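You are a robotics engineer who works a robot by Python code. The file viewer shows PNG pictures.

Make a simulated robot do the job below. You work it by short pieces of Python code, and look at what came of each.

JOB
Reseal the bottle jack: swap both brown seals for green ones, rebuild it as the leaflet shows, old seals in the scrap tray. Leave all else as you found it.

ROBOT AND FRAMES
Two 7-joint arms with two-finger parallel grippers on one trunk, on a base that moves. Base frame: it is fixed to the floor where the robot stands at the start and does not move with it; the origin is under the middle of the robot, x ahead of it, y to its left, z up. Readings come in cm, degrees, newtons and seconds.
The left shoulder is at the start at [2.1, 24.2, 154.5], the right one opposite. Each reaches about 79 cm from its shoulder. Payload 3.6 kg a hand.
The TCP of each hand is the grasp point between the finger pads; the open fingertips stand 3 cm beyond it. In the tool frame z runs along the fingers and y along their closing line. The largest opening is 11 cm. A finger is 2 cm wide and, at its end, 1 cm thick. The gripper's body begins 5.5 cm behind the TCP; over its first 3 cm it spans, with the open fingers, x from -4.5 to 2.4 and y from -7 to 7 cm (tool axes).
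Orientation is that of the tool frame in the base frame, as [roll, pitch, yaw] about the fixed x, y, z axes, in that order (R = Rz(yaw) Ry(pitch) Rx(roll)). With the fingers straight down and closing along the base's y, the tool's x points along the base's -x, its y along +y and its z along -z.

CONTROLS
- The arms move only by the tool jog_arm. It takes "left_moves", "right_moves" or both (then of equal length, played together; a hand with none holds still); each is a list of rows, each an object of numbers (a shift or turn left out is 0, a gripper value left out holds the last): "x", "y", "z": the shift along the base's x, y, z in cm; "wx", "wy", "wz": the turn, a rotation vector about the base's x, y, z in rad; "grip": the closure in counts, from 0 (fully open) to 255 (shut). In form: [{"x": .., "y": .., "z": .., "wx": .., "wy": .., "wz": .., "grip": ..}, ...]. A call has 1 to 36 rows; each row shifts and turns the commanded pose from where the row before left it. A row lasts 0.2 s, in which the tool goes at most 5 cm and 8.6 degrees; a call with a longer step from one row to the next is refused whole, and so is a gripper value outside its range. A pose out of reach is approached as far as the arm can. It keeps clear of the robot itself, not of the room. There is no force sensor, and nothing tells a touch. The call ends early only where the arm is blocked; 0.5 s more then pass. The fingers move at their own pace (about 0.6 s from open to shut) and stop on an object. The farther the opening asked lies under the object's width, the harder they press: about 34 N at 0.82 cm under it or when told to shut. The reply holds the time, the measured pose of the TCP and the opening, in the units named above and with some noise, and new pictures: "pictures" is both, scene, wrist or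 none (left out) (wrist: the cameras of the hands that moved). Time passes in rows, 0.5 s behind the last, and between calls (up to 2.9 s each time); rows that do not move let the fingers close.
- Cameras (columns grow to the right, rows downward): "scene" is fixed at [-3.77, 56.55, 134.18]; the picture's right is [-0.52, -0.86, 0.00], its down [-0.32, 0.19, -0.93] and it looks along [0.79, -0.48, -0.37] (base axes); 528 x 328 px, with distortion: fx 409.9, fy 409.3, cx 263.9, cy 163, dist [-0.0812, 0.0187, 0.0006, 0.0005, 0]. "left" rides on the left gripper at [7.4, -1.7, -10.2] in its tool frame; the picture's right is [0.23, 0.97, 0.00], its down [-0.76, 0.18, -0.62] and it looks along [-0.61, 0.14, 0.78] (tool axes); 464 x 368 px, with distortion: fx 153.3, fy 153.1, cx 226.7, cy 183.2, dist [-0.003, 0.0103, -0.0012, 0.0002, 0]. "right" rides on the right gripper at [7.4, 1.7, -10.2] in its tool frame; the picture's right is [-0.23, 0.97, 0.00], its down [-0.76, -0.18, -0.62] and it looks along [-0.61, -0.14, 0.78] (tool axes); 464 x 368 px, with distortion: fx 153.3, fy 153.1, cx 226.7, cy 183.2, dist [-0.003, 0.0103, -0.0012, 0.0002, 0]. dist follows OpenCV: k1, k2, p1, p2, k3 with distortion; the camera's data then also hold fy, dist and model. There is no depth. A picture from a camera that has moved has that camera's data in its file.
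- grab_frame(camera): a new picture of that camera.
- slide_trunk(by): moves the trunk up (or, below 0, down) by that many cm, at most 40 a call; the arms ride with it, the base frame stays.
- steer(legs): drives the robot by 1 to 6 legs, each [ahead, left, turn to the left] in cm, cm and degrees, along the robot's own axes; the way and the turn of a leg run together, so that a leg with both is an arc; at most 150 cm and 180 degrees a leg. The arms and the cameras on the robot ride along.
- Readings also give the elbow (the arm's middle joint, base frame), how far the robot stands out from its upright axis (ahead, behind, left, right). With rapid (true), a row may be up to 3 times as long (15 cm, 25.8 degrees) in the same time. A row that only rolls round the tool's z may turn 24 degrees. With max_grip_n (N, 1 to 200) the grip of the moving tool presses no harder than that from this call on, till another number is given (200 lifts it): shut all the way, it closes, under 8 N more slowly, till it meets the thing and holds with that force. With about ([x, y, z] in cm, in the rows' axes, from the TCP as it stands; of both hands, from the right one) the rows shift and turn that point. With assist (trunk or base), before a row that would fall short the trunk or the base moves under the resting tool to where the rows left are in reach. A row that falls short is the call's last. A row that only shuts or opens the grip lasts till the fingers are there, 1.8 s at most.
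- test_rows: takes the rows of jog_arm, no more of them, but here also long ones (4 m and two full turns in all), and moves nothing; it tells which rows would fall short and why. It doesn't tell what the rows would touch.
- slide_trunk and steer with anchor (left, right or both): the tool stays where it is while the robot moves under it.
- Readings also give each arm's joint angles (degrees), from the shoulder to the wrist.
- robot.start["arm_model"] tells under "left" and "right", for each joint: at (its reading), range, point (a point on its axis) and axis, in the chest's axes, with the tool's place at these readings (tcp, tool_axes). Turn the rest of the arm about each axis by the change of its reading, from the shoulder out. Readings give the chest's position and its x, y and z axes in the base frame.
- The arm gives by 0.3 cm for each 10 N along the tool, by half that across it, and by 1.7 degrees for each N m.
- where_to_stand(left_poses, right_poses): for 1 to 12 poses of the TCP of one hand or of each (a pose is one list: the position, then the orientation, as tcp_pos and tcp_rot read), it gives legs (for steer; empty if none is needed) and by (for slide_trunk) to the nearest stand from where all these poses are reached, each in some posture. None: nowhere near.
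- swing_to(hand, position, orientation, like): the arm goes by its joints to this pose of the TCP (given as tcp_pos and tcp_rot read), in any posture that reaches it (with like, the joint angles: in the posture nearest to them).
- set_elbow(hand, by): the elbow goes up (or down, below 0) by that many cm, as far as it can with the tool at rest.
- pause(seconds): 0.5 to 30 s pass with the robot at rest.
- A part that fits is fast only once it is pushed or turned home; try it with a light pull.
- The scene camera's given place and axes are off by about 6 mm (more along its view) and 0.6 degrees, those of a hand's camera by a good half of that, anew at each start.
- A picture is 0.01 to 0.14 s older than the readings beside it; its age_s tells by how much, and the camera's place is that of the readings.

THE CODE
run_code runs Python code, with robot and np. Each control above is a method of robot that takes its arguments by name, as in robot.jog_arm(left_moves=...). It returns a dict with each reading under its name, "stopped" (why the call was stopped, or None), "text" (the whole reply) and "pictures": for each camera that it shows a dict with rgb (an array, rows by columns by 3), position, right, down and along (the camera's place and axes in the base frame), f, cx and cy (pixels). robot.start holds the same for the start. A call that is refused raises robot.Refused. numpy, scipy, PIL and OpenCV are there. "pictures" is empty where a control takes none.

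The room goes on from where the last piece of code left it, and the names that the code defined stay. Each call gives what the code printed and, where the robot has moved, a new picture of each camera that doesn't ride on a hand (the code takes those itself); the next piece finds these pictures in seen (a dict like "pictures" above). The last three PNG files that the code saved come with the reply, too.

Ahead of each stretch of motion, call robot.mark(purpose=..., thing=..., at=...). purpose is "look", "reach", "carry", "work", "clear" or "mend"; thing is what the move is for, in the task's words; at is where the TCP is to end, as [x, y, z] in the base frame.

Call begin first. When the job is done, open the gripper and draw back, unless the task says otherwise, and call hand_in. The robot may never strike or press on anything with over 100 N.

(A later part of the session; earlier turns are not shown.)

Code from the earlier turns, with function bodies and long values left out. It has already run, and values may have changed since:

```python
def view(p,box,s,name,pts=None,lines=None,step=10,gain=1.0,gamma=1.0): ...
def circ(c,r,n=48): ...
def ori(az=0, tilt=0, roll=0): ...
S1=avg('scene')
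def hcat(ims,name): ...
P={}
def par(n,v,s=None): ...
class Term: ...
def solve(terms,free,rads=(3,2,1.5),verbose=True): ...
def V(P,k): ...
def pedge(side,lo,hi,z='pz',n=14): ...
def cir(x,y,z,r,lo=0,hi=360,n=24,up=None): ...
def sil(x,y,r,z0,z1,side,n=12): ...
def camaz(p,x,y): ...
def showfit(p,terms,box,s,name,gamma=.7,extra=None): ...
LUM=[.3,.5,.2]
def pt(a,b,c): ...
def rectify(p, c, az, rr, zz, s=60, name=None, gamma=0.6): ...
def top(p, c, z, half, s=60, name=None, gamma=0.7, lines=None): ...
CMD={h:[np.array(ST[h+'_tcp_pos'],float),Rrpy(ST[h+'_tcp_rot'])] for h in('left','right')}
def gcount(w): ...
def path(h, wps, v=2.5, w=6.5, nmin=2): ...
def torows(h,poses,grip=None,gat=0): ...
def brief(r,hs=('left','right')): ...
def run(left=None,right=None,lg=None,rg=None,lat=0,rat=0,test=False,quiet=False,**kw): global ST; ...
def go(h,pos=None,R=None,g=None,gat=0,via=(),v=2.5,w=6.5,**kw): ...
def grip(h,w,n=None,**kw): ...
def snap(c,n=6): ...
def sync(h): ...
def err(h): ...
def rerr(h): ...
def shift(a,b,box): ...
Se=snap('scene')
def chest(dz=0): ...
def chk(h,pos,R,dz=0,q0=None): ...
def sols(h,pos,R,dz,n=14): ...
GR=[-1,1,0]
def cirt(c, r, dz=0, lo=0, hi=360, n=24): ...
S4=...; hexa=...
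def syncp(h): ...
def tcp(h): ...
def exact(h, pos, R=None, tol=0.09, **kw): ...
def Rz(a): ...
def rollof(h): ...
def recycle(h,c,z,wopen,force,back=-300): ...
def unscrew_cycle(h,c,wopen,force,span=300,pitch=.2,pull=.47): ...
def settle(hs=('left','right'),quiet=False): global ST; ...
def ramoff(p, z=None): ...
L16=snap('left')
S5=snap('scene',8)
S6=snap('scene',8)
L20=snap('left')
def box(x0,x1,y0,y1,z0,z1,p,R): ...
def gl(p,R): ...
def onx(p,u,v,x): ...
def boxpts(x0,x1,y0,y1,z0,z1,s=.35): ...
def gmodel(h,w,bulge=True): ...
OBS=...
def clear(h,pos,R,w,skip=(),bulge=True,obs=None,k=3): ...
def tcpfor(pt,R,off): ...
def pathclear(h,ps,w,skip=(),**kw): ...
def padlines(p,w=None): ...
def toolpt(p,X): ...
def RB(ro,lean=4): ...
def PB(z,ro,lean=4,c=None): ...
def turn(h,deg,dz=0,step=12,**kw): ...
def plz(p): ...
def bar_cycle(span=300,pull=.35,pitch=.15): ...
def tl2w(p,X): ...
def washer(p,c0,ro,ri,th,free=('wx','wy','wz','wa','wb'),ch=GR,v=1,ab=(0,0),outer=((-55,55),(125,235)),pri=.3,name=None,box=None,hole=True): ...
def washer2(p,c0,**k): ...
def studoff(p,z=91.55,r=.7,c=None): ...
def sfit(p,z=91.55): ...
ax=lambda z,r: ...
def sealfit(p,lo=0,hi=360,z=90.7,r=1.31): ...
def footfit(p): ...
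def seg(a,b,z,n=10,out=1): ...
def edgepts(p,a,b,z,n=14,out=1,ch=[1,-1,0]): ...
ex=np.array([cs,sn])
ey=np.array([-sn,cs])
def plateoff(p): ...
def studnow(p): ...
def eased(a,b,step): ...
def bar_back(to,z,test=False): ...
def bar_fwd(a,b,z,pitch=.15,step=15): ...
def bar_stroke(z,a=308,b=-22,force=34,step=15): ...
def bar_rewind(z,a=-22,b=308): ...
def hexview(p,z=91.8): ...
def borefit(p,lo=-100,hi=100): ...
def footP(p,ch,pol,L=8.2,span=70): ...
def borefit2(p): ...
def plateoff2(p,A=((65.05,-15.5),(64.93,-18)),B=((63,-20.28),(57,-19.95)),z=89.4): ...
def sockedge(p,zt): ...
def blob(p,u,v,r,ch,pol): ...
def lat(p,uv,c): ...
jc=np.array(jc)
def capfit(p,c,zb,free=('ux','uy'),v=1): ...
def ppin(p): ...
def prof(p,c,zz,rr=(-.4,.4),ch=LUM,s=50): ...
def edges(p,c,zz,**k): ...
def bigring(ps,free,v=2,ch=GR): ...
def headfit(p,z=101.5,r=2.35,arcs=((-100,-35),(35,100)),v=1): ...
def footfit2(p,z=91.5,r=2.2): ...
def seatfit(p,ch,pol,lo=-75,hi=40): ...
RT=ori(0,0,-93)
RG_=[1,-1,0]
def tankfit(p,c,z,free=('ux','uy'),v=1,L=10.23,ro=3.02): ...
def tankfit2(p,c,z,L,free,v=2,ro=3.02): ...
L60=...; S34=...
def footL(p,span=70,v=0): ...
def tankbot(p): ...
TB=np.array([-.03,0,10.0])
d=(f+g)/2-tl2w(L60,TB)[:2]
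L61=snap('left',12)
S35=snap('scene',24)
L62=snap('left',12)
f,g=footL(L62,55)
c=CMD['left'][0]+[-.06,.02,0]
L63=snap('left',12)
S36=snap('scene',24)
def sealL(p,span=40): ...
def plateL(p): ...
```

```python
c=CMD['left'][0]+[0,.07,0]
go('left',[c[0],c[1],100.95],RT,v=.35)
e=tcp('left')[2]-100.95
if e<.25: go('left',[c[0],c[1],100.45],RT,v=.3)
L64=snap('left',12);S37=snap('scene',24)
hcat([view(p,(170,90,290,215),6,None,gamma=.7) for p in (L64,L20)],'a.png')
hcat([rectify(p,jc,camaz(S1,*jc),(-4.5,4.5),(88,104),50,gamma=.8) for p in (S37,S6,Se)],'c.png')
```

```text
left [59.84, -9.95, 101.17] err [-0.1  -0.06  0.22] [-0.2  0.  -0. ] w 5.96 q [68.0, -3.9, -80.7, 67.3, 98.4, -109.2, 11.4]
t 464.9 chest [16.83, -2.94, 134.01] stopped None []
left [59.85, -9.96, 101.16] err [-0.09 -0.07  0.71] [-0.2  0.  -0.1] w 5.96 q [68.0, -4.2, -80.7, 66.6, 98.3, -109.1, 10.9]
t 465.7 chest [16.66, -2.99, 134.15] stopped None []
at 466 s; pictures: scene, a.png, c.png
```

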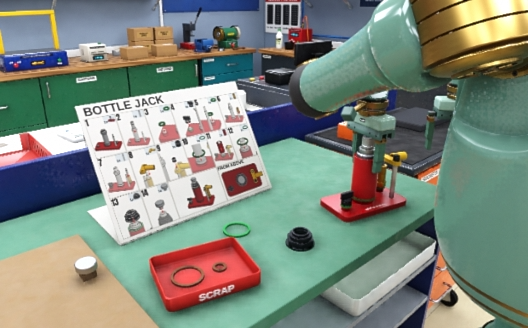

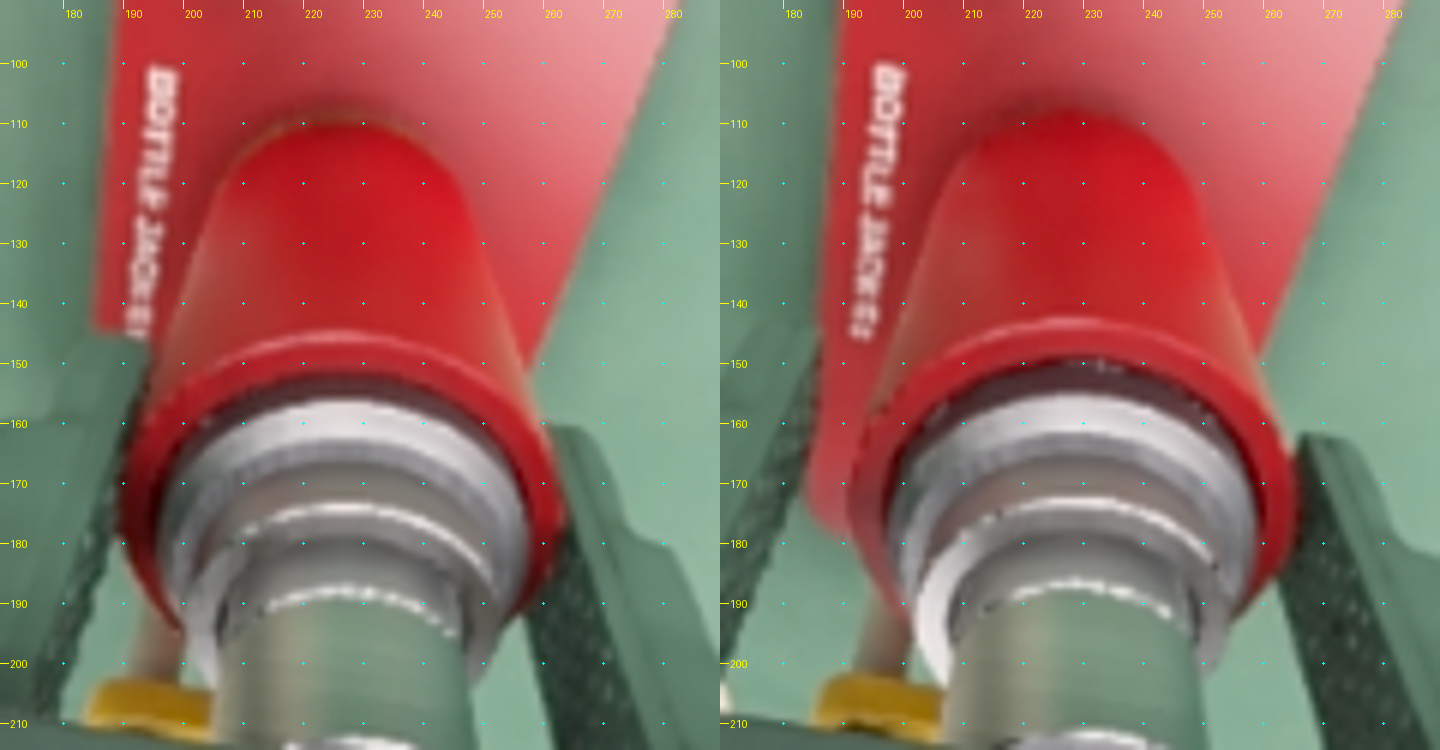

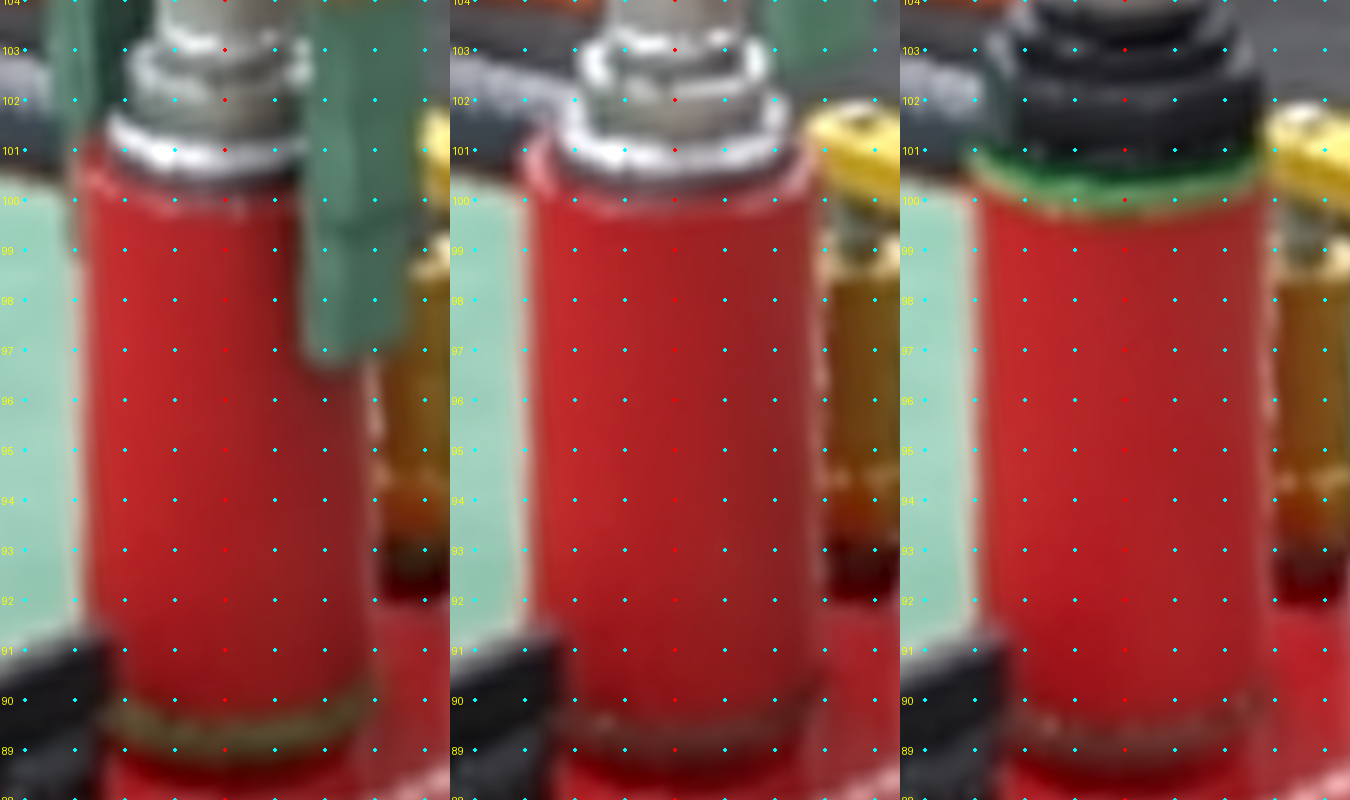

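```python
OBS['tankH']=(jc[0],jc[1],3.02,90.6,100.8)
robot.mark(purpose='reach',thing='green top seal',at=[65.0,21.85,91.05])
run(left=[(np.array([59.9,-9.93,101.05]),RT)]*2,lg=7.5,quiet=True)
ps=path('left',[([60.0,-9.0,103],RT),([60.6,-2,103.5],RT),([63.5,13,100],RT),([65.0,21.85,94.2],RT)],v=3.2)
print(pathclear('left',ps,7.5))
t=run(left=ps+[(np.array([65,21.85,90.9]),RT)],test=True)
if 'every row' in t:
    run(left=ps);settle(('left',))
    L65=snap('left',12);S38=snap('scene',24)
    for k,val in dict(ux=65,uy=21.85,uz=88.45,uo=2.95,ui=2.44).items():par(k,val)
    g65=bigring([L65],['ux','uy','uz']);g65=bigring([L65],['ux','uy','uo','ui'])
    view(L65,(170,100,290,215),7,'a.png',gamma=.7,lines=[circ(g65,P['uo']),circ(g65,P['ui'])])
    hcat([rectify(p,jc,camaz(S1,*jc),(-4.5,4.5),(88,107),45,gamma=.8) for p in (S38,S6)],'c.png')
    for n in ('L16','L17','L18','Lring','Lringb'): print(n,globals()[n]['tp'])
```

```text
[((0.64, 'fing', 'tankH'), 1), ((0.68, 'fing', 'tankH'), 0), ((1.17, 'fing', 'tankH'), 2)]
15 rows: every row is in reach
left [64.93, 21.71, 94.16] err [-0.07 -0.14 -0.04] [-0.2  0.  -0.2] w 7.46 q [57.0, 36.1, -70.9, 77.0, 92.7, -96.7, -25.4]
t 470.4 chest [16.75, -2.97, 133.97] stopped None []
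left [64.93, 21.7, 94.17] err [-0.07 -0.15 -0.03] [-0.2  0.  -0.2] w 7.46 q [57.0, 36.1, -70.9, 77.0, 92.7, -96.7, -25.4]
t 470.9 chest [16.75, -2.97, 133.98] stopped None []
ux=64.98(0.01), uy=21.86(0.02), uz=88.51(0.04)
o:24/-0.00/0.11; i:14/0.01/0.13
ux=64.98(0.01), uy=21.86(0.02), uo=2.95(0.01), ui=2.44(0.02)
o:24/-0.00/0.11; i:14/0.00/0.12
L16 [ 59.88 -10.   103.98]
L17 [ 59.88 -10.02 105.3 ]
L18 [ 59.87 -10.03 110.19]
Lring [65.09 21.91 92.34]
Lringb [64.98 21.85 95.96]
at 471 s; pictures: scene, a.png, c.png
```

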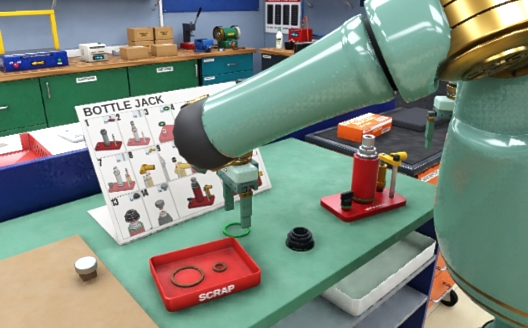

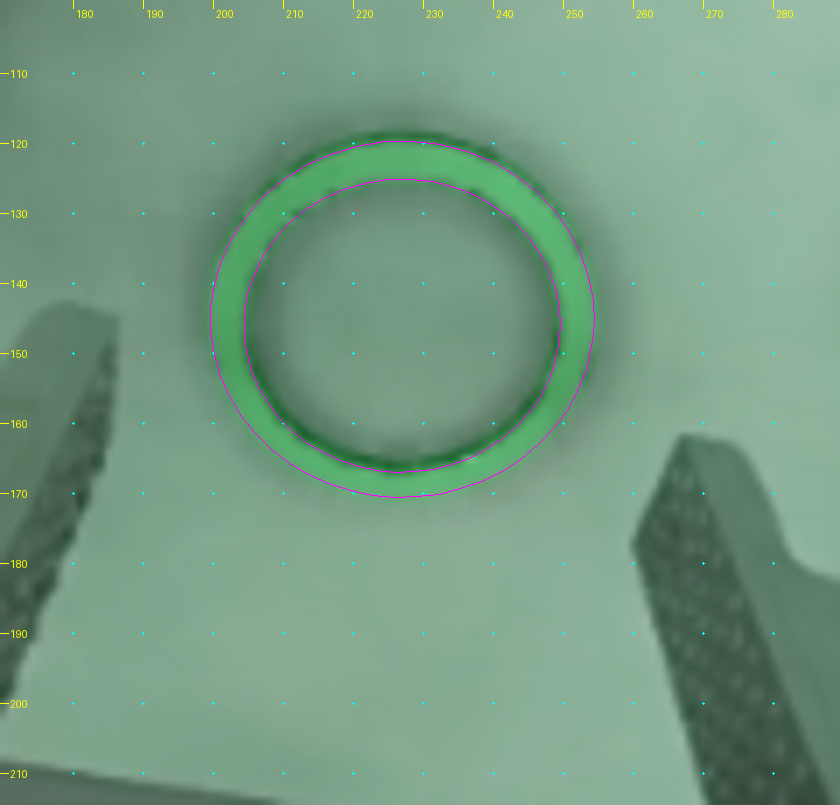

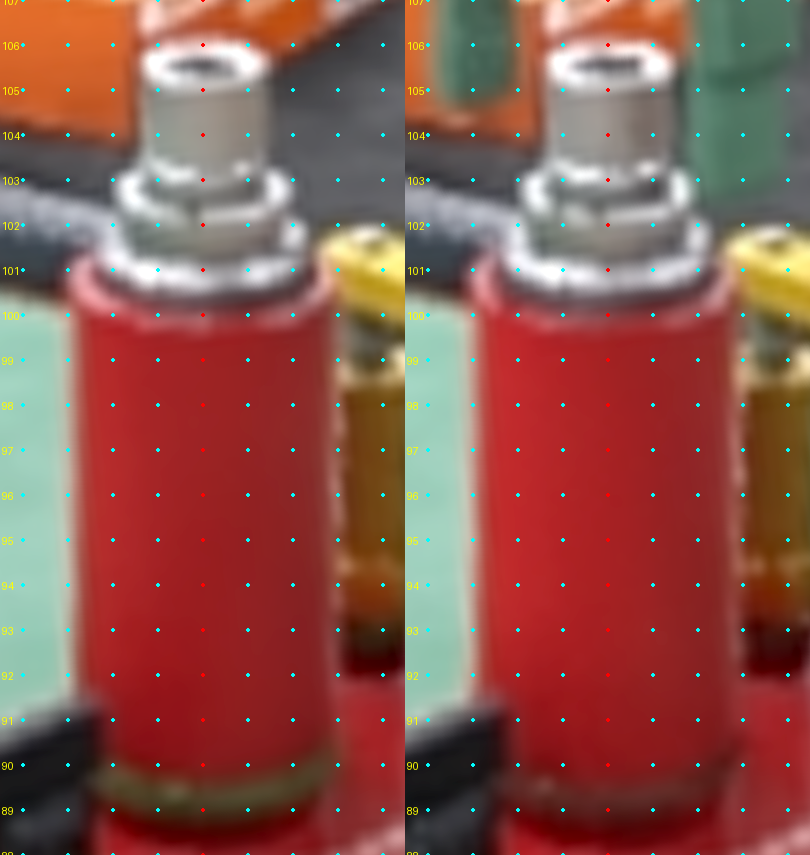

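```python
go('left',[g65[0]+.05,g65[1]+.1,91.0],RT,v=1.1,g=7.0)
L66=snap('left',8)
for k,val in dict(ux=g65[0],uy=g65[1],uz=88.5,uo=2.95,ui=2.44).items():par(k,val)
g66=bigring([L66],['ux','uy','uz']);print(toolpt(L66,g66))
if np.abs(toolpt(L66,g66)[:2]).max()<.3:
    grip('left',0,25)
    L67=snap('left',10)
    robot.mark(purpose='carry',thing='green top seal',at=[59.87,-9.95,103.9])
    go('left',[64.9,21.5,95.0],RT,v=1.5)
    L68=snap('left',12);S39=snap('scene',20)
    hcat([view(p,(180,120,275,205),6,None,gamma=.7) for p in (L66,L67,L68)],'a.png')
    view(S39,(210,195,265,245),14,'b.png',gamma=.7)
```

```text
left [65.12, 21.8, 90.98] err [ 0.09 -0.16 -0.02] [-0.1  0.  -0.2] w 6.98 q [54.6, 33.6, -70.8, 71.5, 89.0, -92.1, -29.9]
t 472.1 chest [16.75, -3.07, 134.0] stopped None []
ux=65.07(0.01), uy=21.84(0.02), uz=88.40(0.03)
o:24/-0.00/0.11; i:14/0.02/0.20
[ 0.0418535  -0.05540906  2.5757625 ]
left [65.12, 21.8, 90.98] err [ 0.09 -0.16 -0.02] [-0.   0.  -0.2] w 5.85 q [54.6, 33.6, -70.9, 71.6, 88.9, -92.2, -29.7]
t 473.3 chest [16.77, -3.07, 133.99] stopped None []
left [64.93, 21.34, 94.91] err [ 0.03 -0.16 -0.09] [-0.   0.  -0.2] w 5.87 q [57.6, 36.2, -70.8, 78.5, 93.4, -98.2, -23.6]
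t 474.4 chest [16.85, -3.0, 134.03] stopped None []
at 474 s; pictures: scene, a.png, b.png
```

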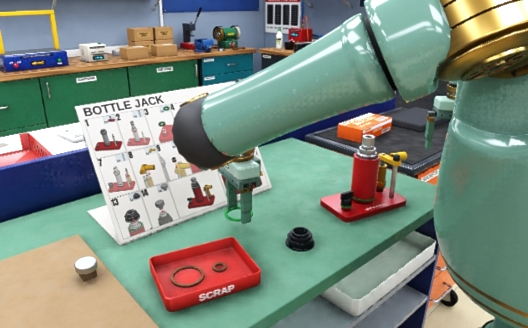

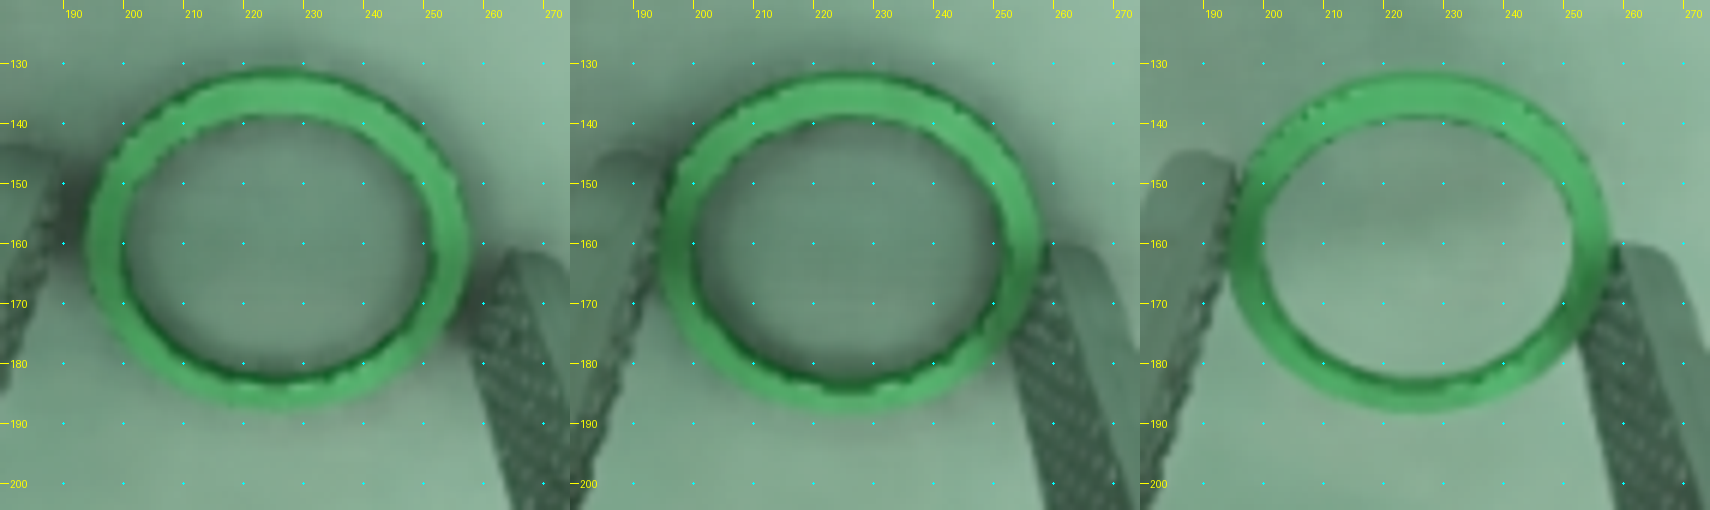

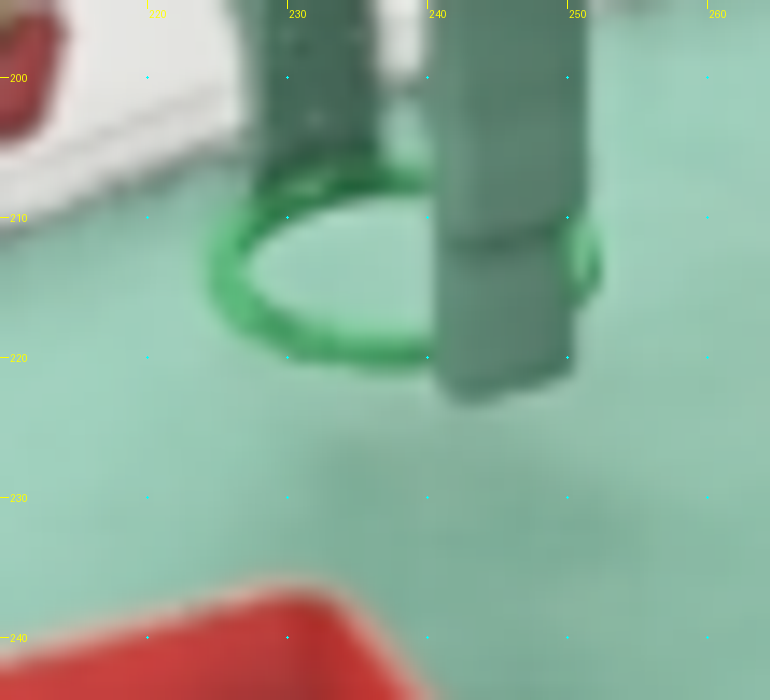

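```python
g=tl2w(L68,[.04,-.03,2.57])
for k,val in dict(ux=g[0],uy=g[1],uz=g[2],uo=2.95,ui=2.44).items():par(k,val)
g68=bigring([L68],['ux','uy']);OT=toolpt(L68,g68-[0,0,.235]);print(OT)
ps=path('left',[([63.5,13,104],RT),([60.8,-4,110.2],RT),([59.88,-9.85,110.0],RT)],v=3.4)
sv=list(CMD['left']);CMD['left']=list(ps[-1]);ps+=path('left',[([59.88,-9.88,105.2],RT)],v=1.4);CMD['left']=sv
t=run(left=ps,test=True)
if 'every row' in t:
    run(left=ps);settle(('left',))
    L69=snap('left',12);S40=snap('scene',24)
    r69=ramoff(L69);print(r69,tl2w(L69,OT),plateL(L69),ramoff(L16),L16['tp'])
    view(L69,(180,115,275,205),10,'a.png',gamma=.8,lines=[circ(tl2w(L69,OT)+[0,0,.235],2.95),circ([*r69,101.3],2.35),circ([*r69,102.8],1.9)])
    hcat([rectify(p,jc,camaz(S1,*jc),(-4.5,4.5),(98,107),80,gamma=.8) for p in (S40,)],'c.png')
```

```text
ux=64.90(0.01), uy=21.36(0.01)
o:24/-0.06/0.23; i:14/-0.07/0.29
[ 0.01392783 -0.03124306  2.805     ]
19 rows: every row is in reach
left [59.78, -10.03, 105.15] err [-0.1  -0.15 -0.05] [ 0.   0.1 -0.2] w 5.87 q [73.4, -3.3, -81.4, 70.5, 105.7, -112.9, 15.8]
t 478.6 chest [16.82, -3.04, 133.84] stopped None []
left [59.79, -10.04, 105.17] err [-0.09 -0.16 -0.03] [-0.   0.  -0.2] w 5.87 q [73.4, -3.3, -81.4, 70.6, 105.7, -112.9, 15.9]
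t 479.1 chest [16.83, -3.05, 133.84] stopped None []
[59.88253195 -9.79585117] [ 59.75958313 -10.02434986 102.365     ] [ 0.05   nan 11.  ] [59.86993894 -9.91785039] [ 59.88 -10.   103.98]
at 479 s; pictures: scene, a.png, c.png
```

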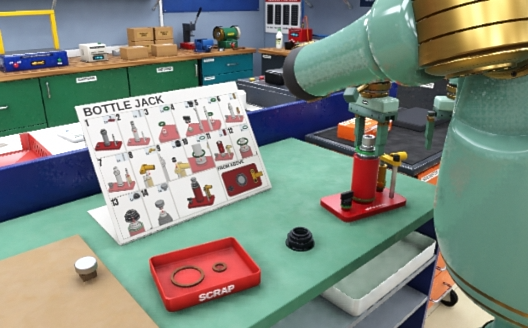

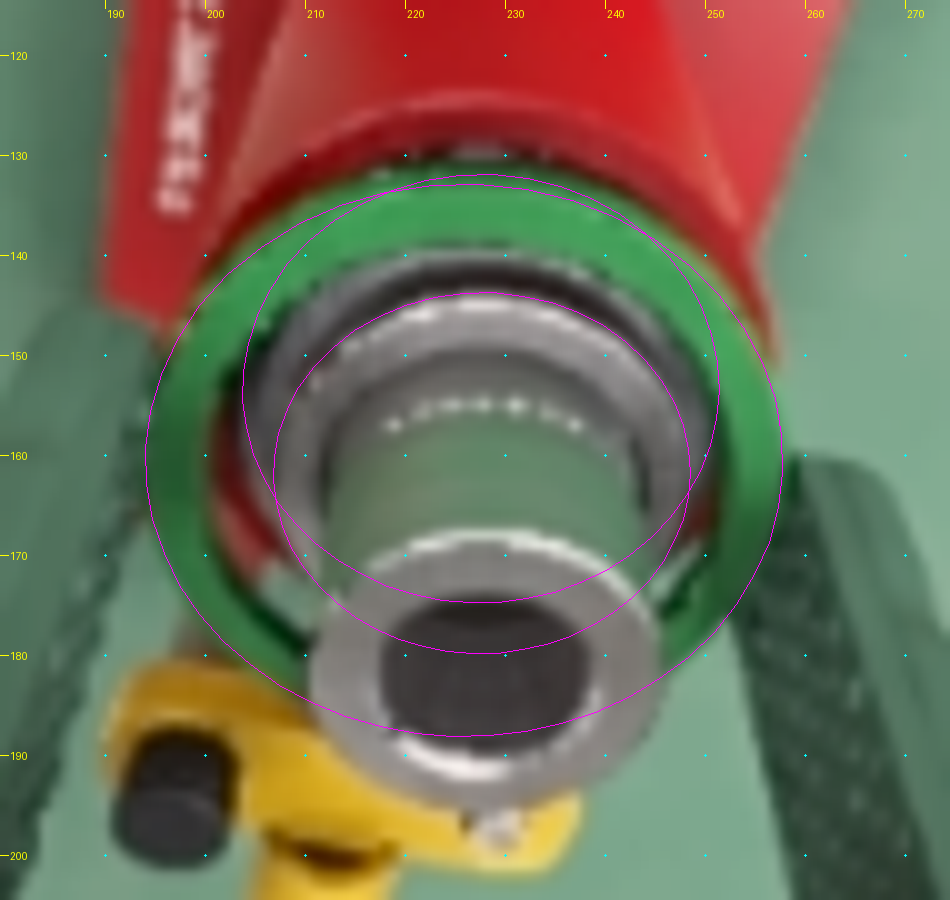

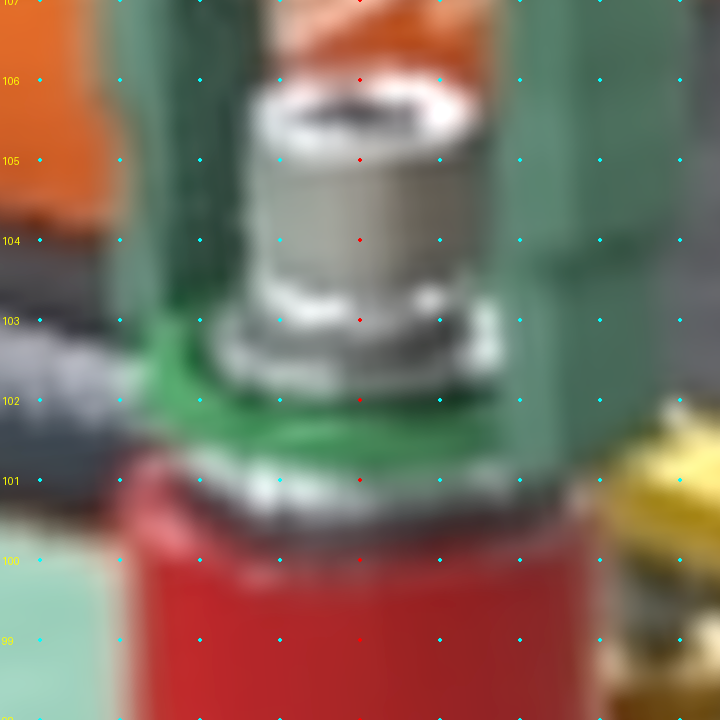

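```python
robot.mark(purpose='work',thing='green top seal',at=[59.9,-9.85,103.9])
c=CMD['left'][0]+[.11,.18,0]
go('left',[c[0],c[1],104.35],RT,via=[([c[0],c[1],104.9],RT)],v=.3)
L70=snap('left',12)
r70=ramoff(L70);print(r70,tl2w(L70,OT))
view(L70,(180,115,275,205),10,'a.png',gamma=.8,lines=[circ(tl2w(L70,OT)+[0,0,.235],2.95)])
```

```text
left [59.98, -9.8, 104.47] err [-0.01 -0.1   0.12] [-0.1  0.3 -0.3] w 5.87 q [72.5, -3.0, -81.3, 69.9, 104.7, -112.0, 14.4]
t 480.4 chest [16.77, -3.07, 133.84] stopped None []
[59.88195584 -9.86251939] [ 59.9346666   -9.78833858 101.665182  ]
at 480 s; pictures: scene, a.png
```

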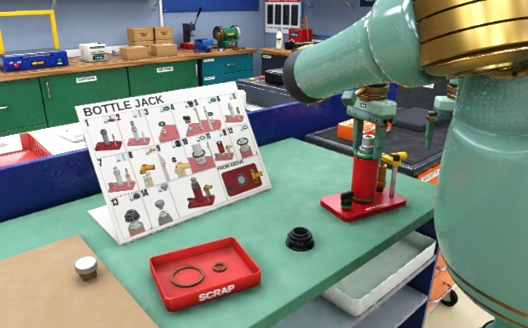

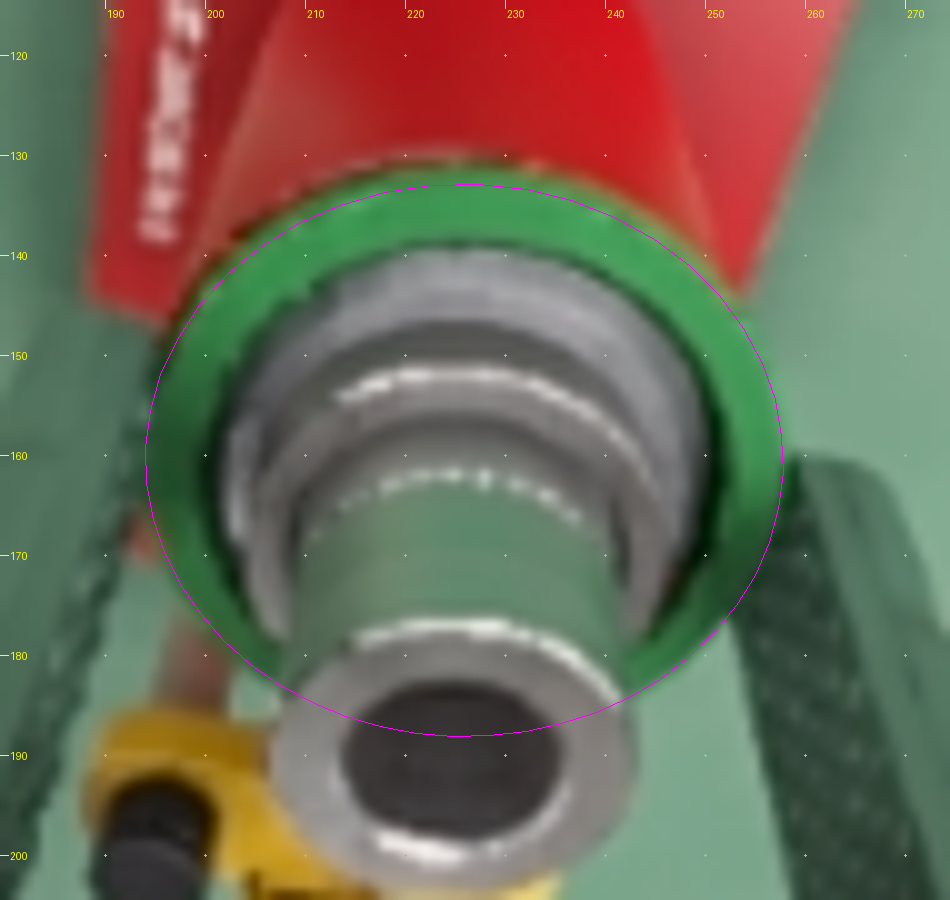

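```python
c=CMD['left'][0]+[-.06,-.06,0]
go('left',[c[0],c[1],103.7],RT,via=[([c[0],c[1],104.3],RT)],v=.25)
L71=snap('left',12);S41=snap('scene',24)
r71=ramoff(L71);print(r71,tl2w(L71,OT))
hcat([view(p,(180,115,275,205),8,None,gamma=.8,lines=[circ(tl2w(p,OT)+[0,0,.235],2.95)]) for p in (L71,L16)],'a.png')
hcat([rectify(p,jc,camaz(S1,*jc),(-4.5,4.5),(98,107),80,gamma=.8) for p in (S41,S5)],'c.png')
```

```text
left [59.91, -9.8, 104.02] err [-0.02 -0.04  0.32] [ 0.   0.4 -0.2] w 5.86 q [72.2, -3.3, -81.4, 69.3, 104.2, -111.8, 14.0]
t 481.4 chest [16.74, -3.02, 133.88] stopped None []
[59.84522987 -9.7735606 ] [ 59.86003199  -9.78325678 101.21528647]
at 481 s; pictures: scene, a.png, c.png
```

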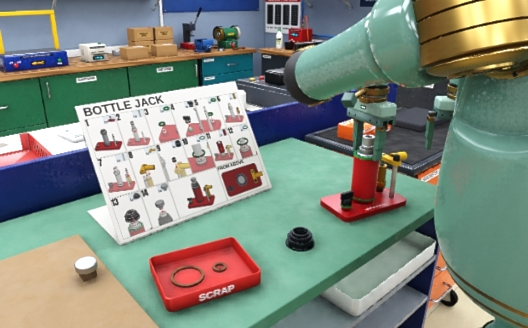

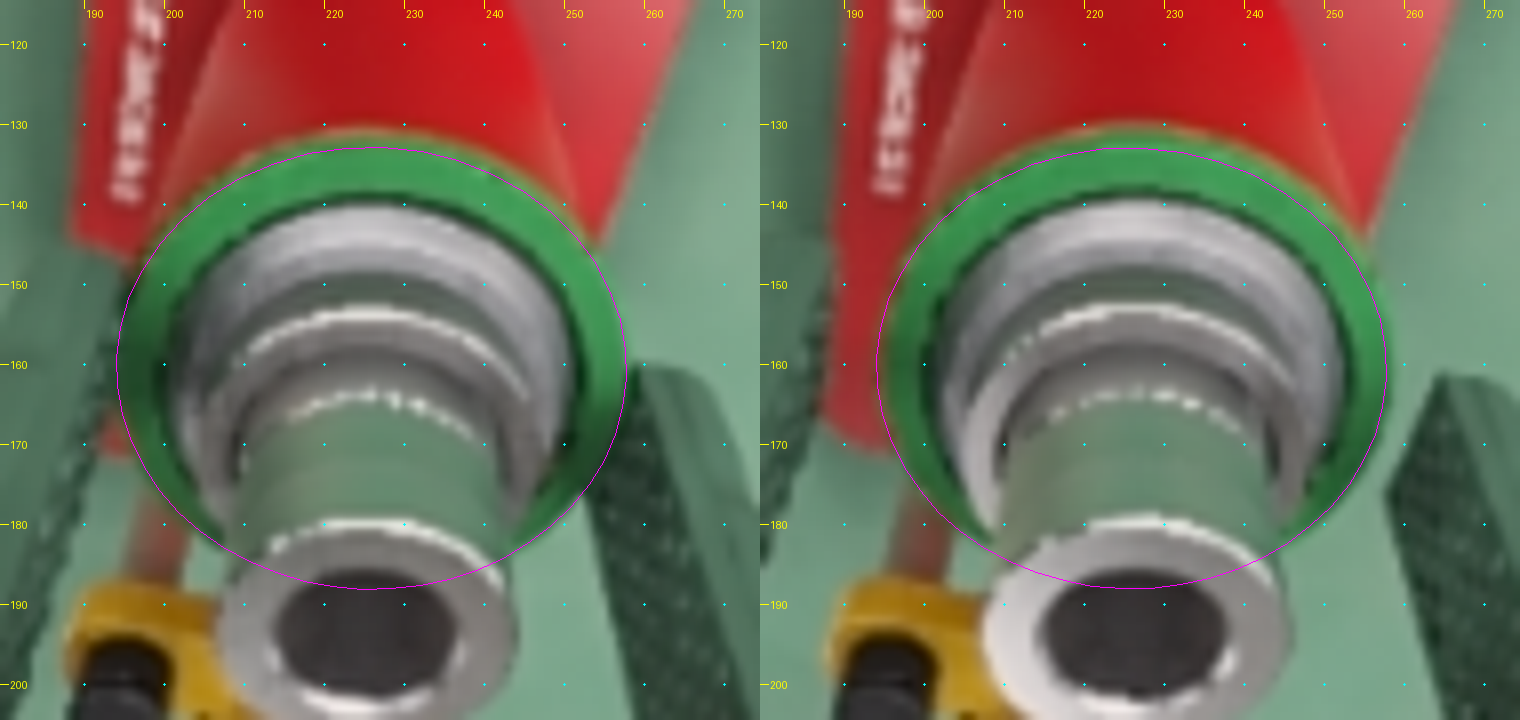

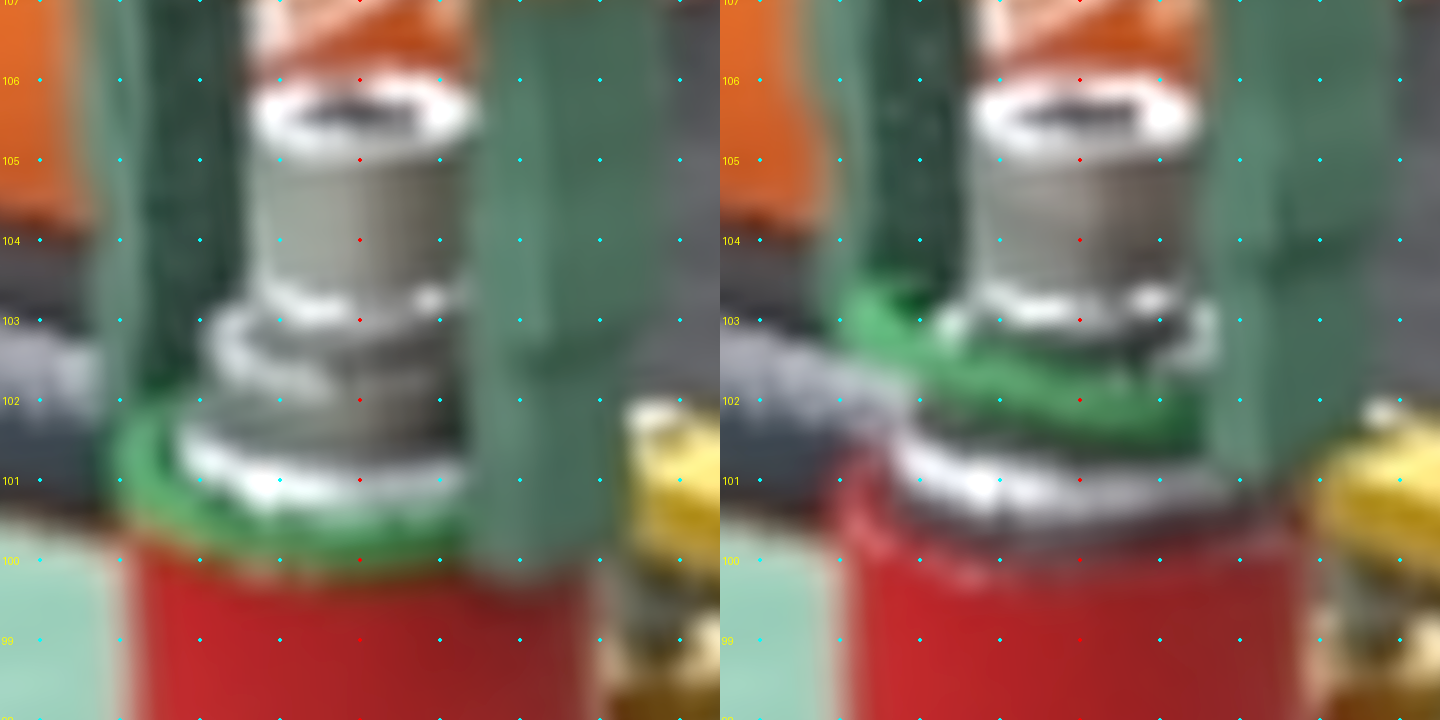

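```python
OBS['tankH']=(jc[0],jc[1],3.02,90.6,101.35)
robot.mark(purpose='reach',thing='top nut',at=[53.96,12.94,91.55])
run(left=[(np.array([59.9,-9.78,103.95]),RT)]*2,lg=7.0,quiet=True)
RN=ori(0,0,-90)
ps=path('left',[([59.95,-9.2,105.5],RT),([60.0,-4,105.3],RT),([55.5,8,100],RN),([53.96,13.0,95.3],RN)],v=3.2)
print(pathclear('left',ps,7.0))
t=run(left=ps+[(np.array([53.96,12.94,91.4]),RN)],test=True)
if 'every row' in t:
    run(left=ps);settle(('left',))
    L72=snap('left',12);S42=snap('scene',24)
    view(L72,(170,100,290,215),7,'a.png',gamma=.45,lines=[hexa([53.96,12.94],89.6,5.09,0),hexa([53.96,12.94],87.95,5.09,0)])
    hcat([rectify(p,jc,camaz(S1,*jc),(-4.5,4.5),(98,107),80,gamma=.8) for p in (S42,S4,Se)],'c.png')
    for n in ('L12','L13','L14','Lnut','Lnutb','L15'): p=globals()[n];print(n,p['tp'],np.degrees(np.arctan2(-p['tR'][1,0],-p['tR'][0,0])).round(1))
```

```text
[((0.46, 'fing', 'tankH'), 0), ((1.19, 'fing', 'nut'), 11), ((1.23, 'fing', 'tankH'), 1)]
13 rows: every row is in reach
left [53.98, 12.95, 95.13] err [ 0.02 -0.05 -0.17] [ 0.   0.3 -0. ] w 6.94 q [56.3, 38.1, -80.8, 105.1, 90.9, -101.5, 7.9]
t 484.8 chest [16.89, -2.98, 134.02] stopped None []
left [53.98, 12.92, 95.15] err [ 0.02 -0.08 -0.15] [ 0.   0.3 -0. ] w 6.94 q [56.3, 38.1, -80.8, 105.1, 90.9, -101.6, 7.9]
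t 485.3 chest [16.9, -2.99, 134.02] stopped None []
L12 [ 59.79  -9.81 105.4 ] -153.1
L13 [ 59.87  -9.96 105.33] -51.2
L14 [ 59.94  -9.69 105.49] 50.6
Lnut [ 59.78  -9.77 111.42] -103.1
Lnutb [53.7  13.04 97.31] -90.2
L15 [ 59.5   -9.67 108.4 ] -93.2
at 485 s; pictures: scene, a.png
```

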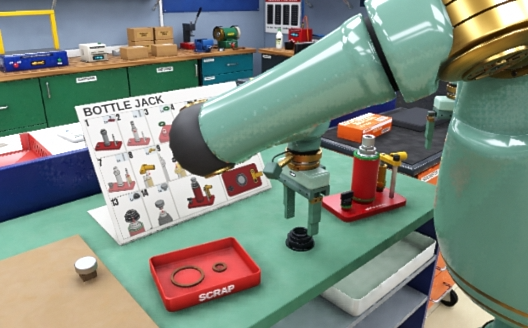

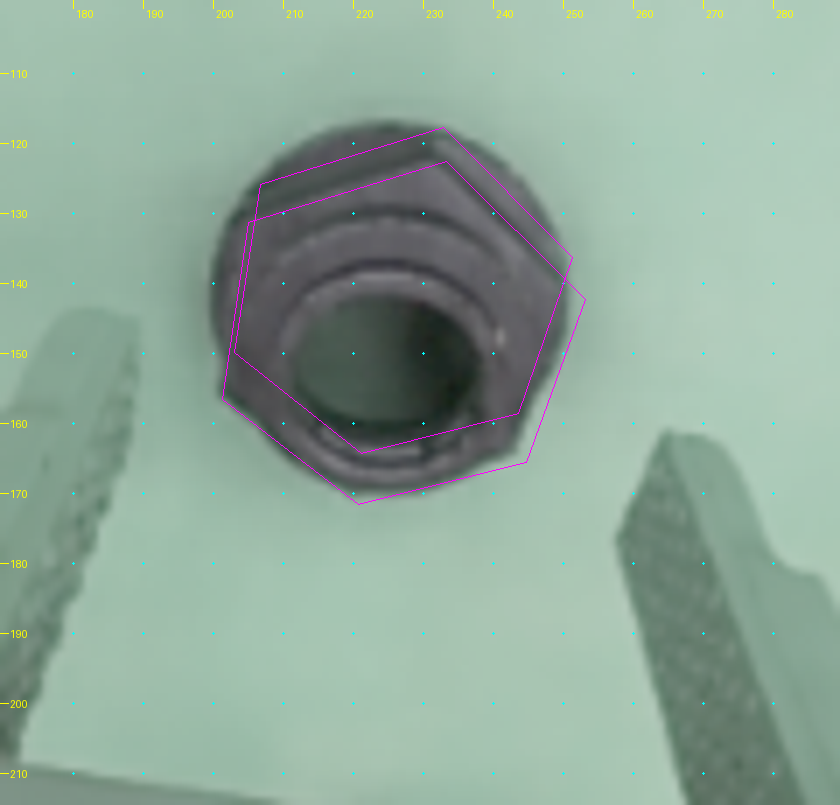

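```python
def hexedge(k,z):
    def fn(P,q):
        a=np.radians(P['na']+60*k);n=np.array([np.cos(a),np.sin(a),0]);t=np.array([-n[1],n[0],0]);s=np.linspace(-1.05,1.05,8)[:,None]
        return np.array([P['ux'],P['uy'],V(P,z)])+P['naf']/2*n+s*t,np.tile(t,(8,1)),np.tile(n,(8,1))
    return fn
p=L72
for k,val in dict(ux=53.8,uy=12.95,uz=87.95,ur=2.95,na=0,naf=5.09,hz=89.6,tz=91.2,tr=1.48,fz=88.6).items():par(k,val)
a=camaz(p,53.8,12.95);print(a)
T=[Term(p,cir('ux','uy','uz','ur',a-70,a+70,20),ch=LUM,pol=1,name='flange'),Term(p,hexedge(4,'hz'),ch=LUM,pol=1,name='h4'),Term(p,hexedge(0,'hz'),ch=LUM,pol=1,name='h0'),Term(p,hexedge(1,'hz'),ch=LUM,pol=-1,name='h1'),Term(p,hexedge(2,'hz'),ch=LUM,pol=-1,name='h2'),Term(p,cir('ux','uy','tz','tr',a-80,a+80,14),ch=[1,0,1],pol=1,name='bore')]
solve(T,['ux','uy','ur','na','hz','tz'],(3,2,1.5),2)
nt=np.array([P['ux'],P['uy']]);NUT=dict(P)
view(p,(190,105,265,180),12,'a.png',gamma=.45,lines=[hexa(nt,P['hz'],5.09,P['na']),circ([*nt,87.95],P['ur']),circ([*nt,P['tz']],1.48)])
hcat([rectify(p,jc,camaz(S1,*jc),(-4,4),(98,107),60,gamma=.8) for p in (S42,S4,Se)],'b.png')
hcat([rectify(S38,nt,camaz(S1,*nt),(-4,4),(86,93),100,gamma=.45)],'c.png')
```

```text
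101.48232399918649
ux=53.81(0.01), uy=12.88(0.03), ur=2.96(0.02), na=-1.49(0.96), hz=89.51(0.07), tz=90.75(0.08)
flange:20/0.00/0.16; h4:8/-0.05/0.41; h0:8/-0.11/0.38; h1:7/0.16/0.13; h2:8/-0.15/0.28; bore:14/0.02/0.39
at 485 s; pictures: a.png, b.png, c.png
```

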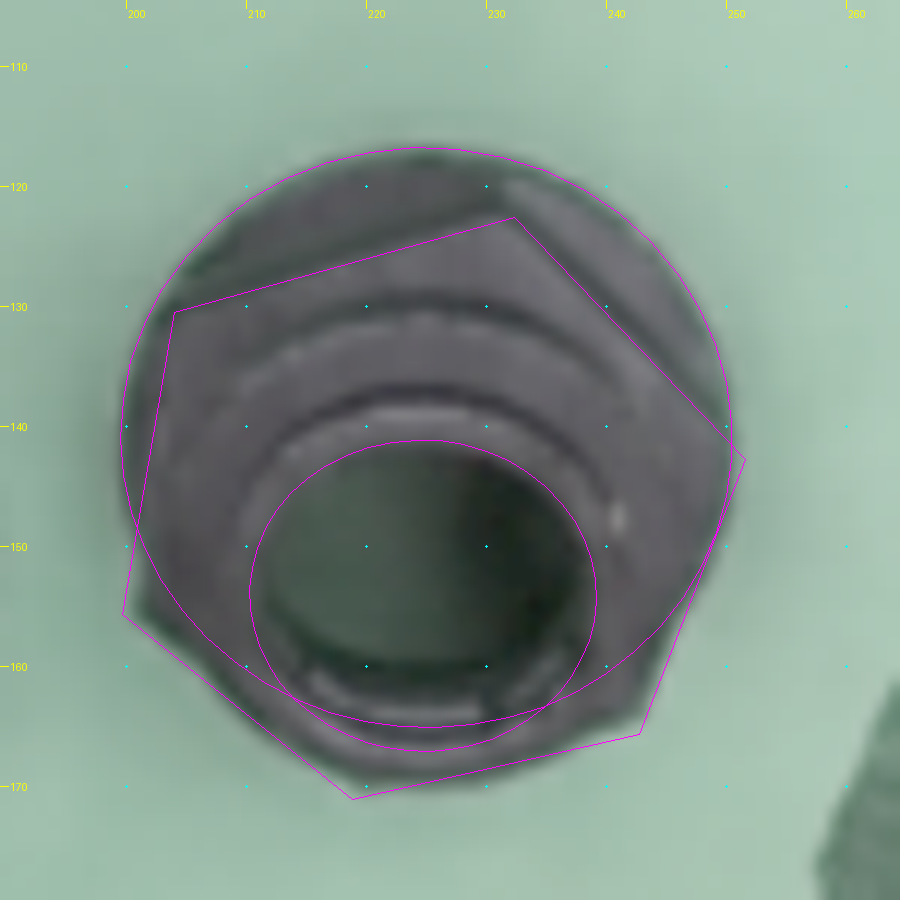

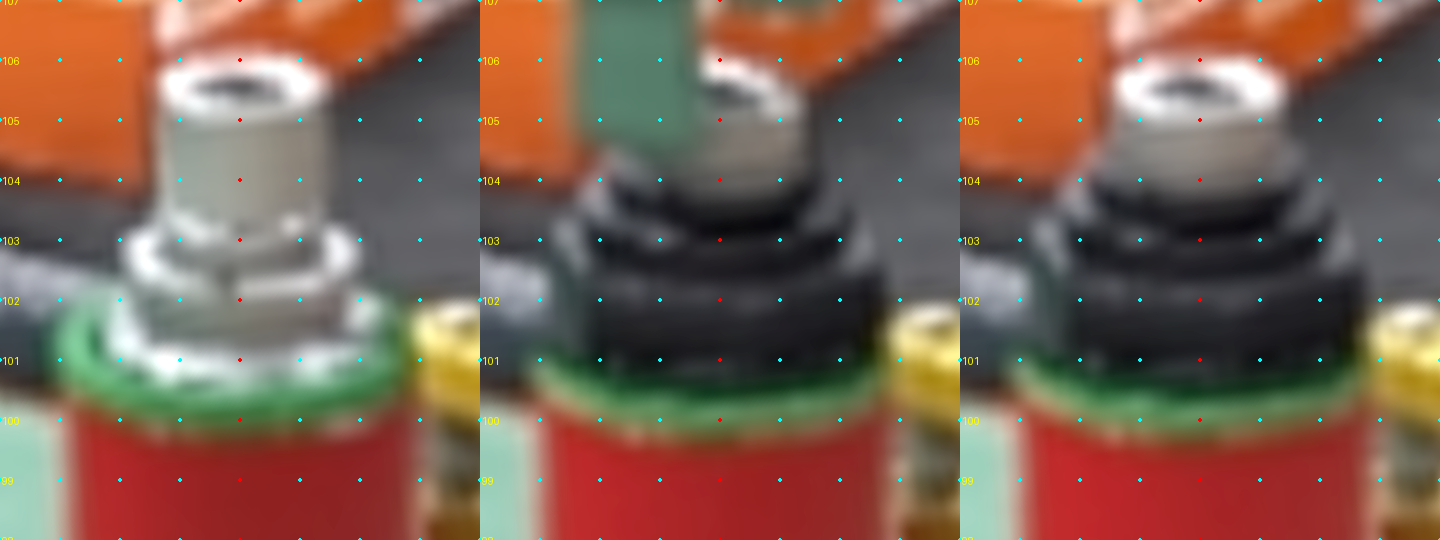

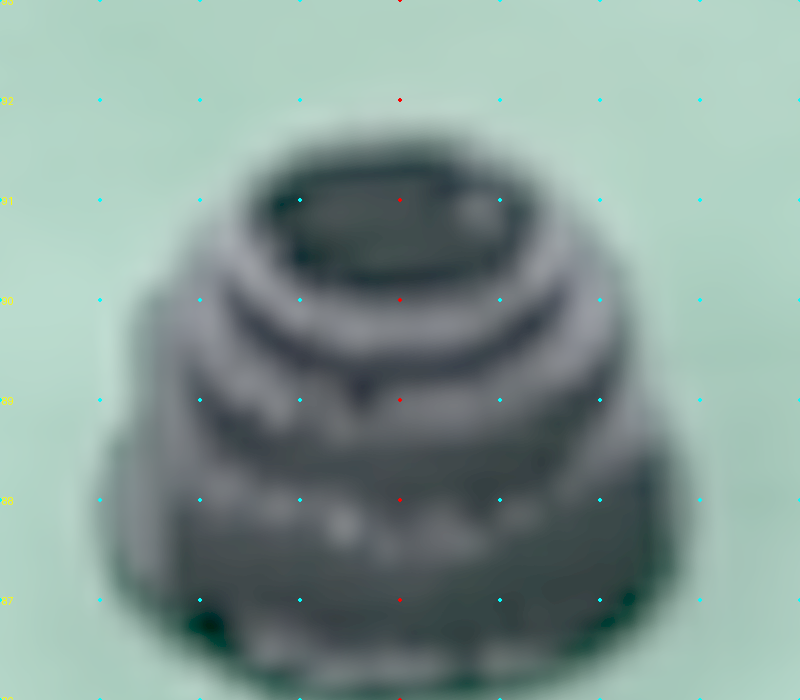

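```python
RN=ori(0,0,-91)
go('left',[nt[0]-.02,nt[1]+.08,91.8],RN,v=1.3)
L73=snap('left',8)
def nutfit(p,c,zb,free=('ux','uy'),v=0,pol=1):
    for k,val in dict(ux=c[0],uy=c[1],uz=zb,ur=2.96).items():par(k,val)
    a=camaz(p,c[0],c[1])
    solve([Term(p,cir('ux','uy','uz','ur',a-62,a+62,20),ch=LUM,pol=pol,name='flange')],list(free),(3,2,1.5),v);return np.array([P['ux'],P['uy'],P['uz']])
n73=nutfit(L73,nt,87.95);print(toolpt(L73,n73))
if np.abs(toolpt(L73,n73)[:2]).max()<.35:
    grip('left',0,30);L74=snap('left',10)
    n74=nutfit(L74,L74['tp'],87.95);print(toolpt(L74,n74))
    hcat([view(p,(185,120,270,205),8,None,gamma=.45,lines=[circ(n,2.96)]) for p,n in ((L73,n73),(L74,n74))],'a.png')
```

```text
left [53.75, 12.92, 91.71] err [-0.04 -0.04 -0.09] [-0.1 -0.1  0. ] w 6.94 q [52.3, 36.7, -81.2, 101.2, 84.8, -96.7, 3.2]
t 486.6 chest [16.9, -2.99, 134.02] stopped None []
[0.04253269 0.12472846 3.76015491]
left [53.8, 12.94, 91.73] err [ 0.01 -0.02 -0.07] [-0.1 -0.1  0. ] w 5.08 q [52.3, 36.7, -81.2, 101.1, 84.9, -96.7, 3.1]
t 487.3 chest [16.91, -3.0, 134.02] stopped None []
[ 0.06594778 -0.01806988  3.77986488]
at 487 s; pictures: scene, a.png
```

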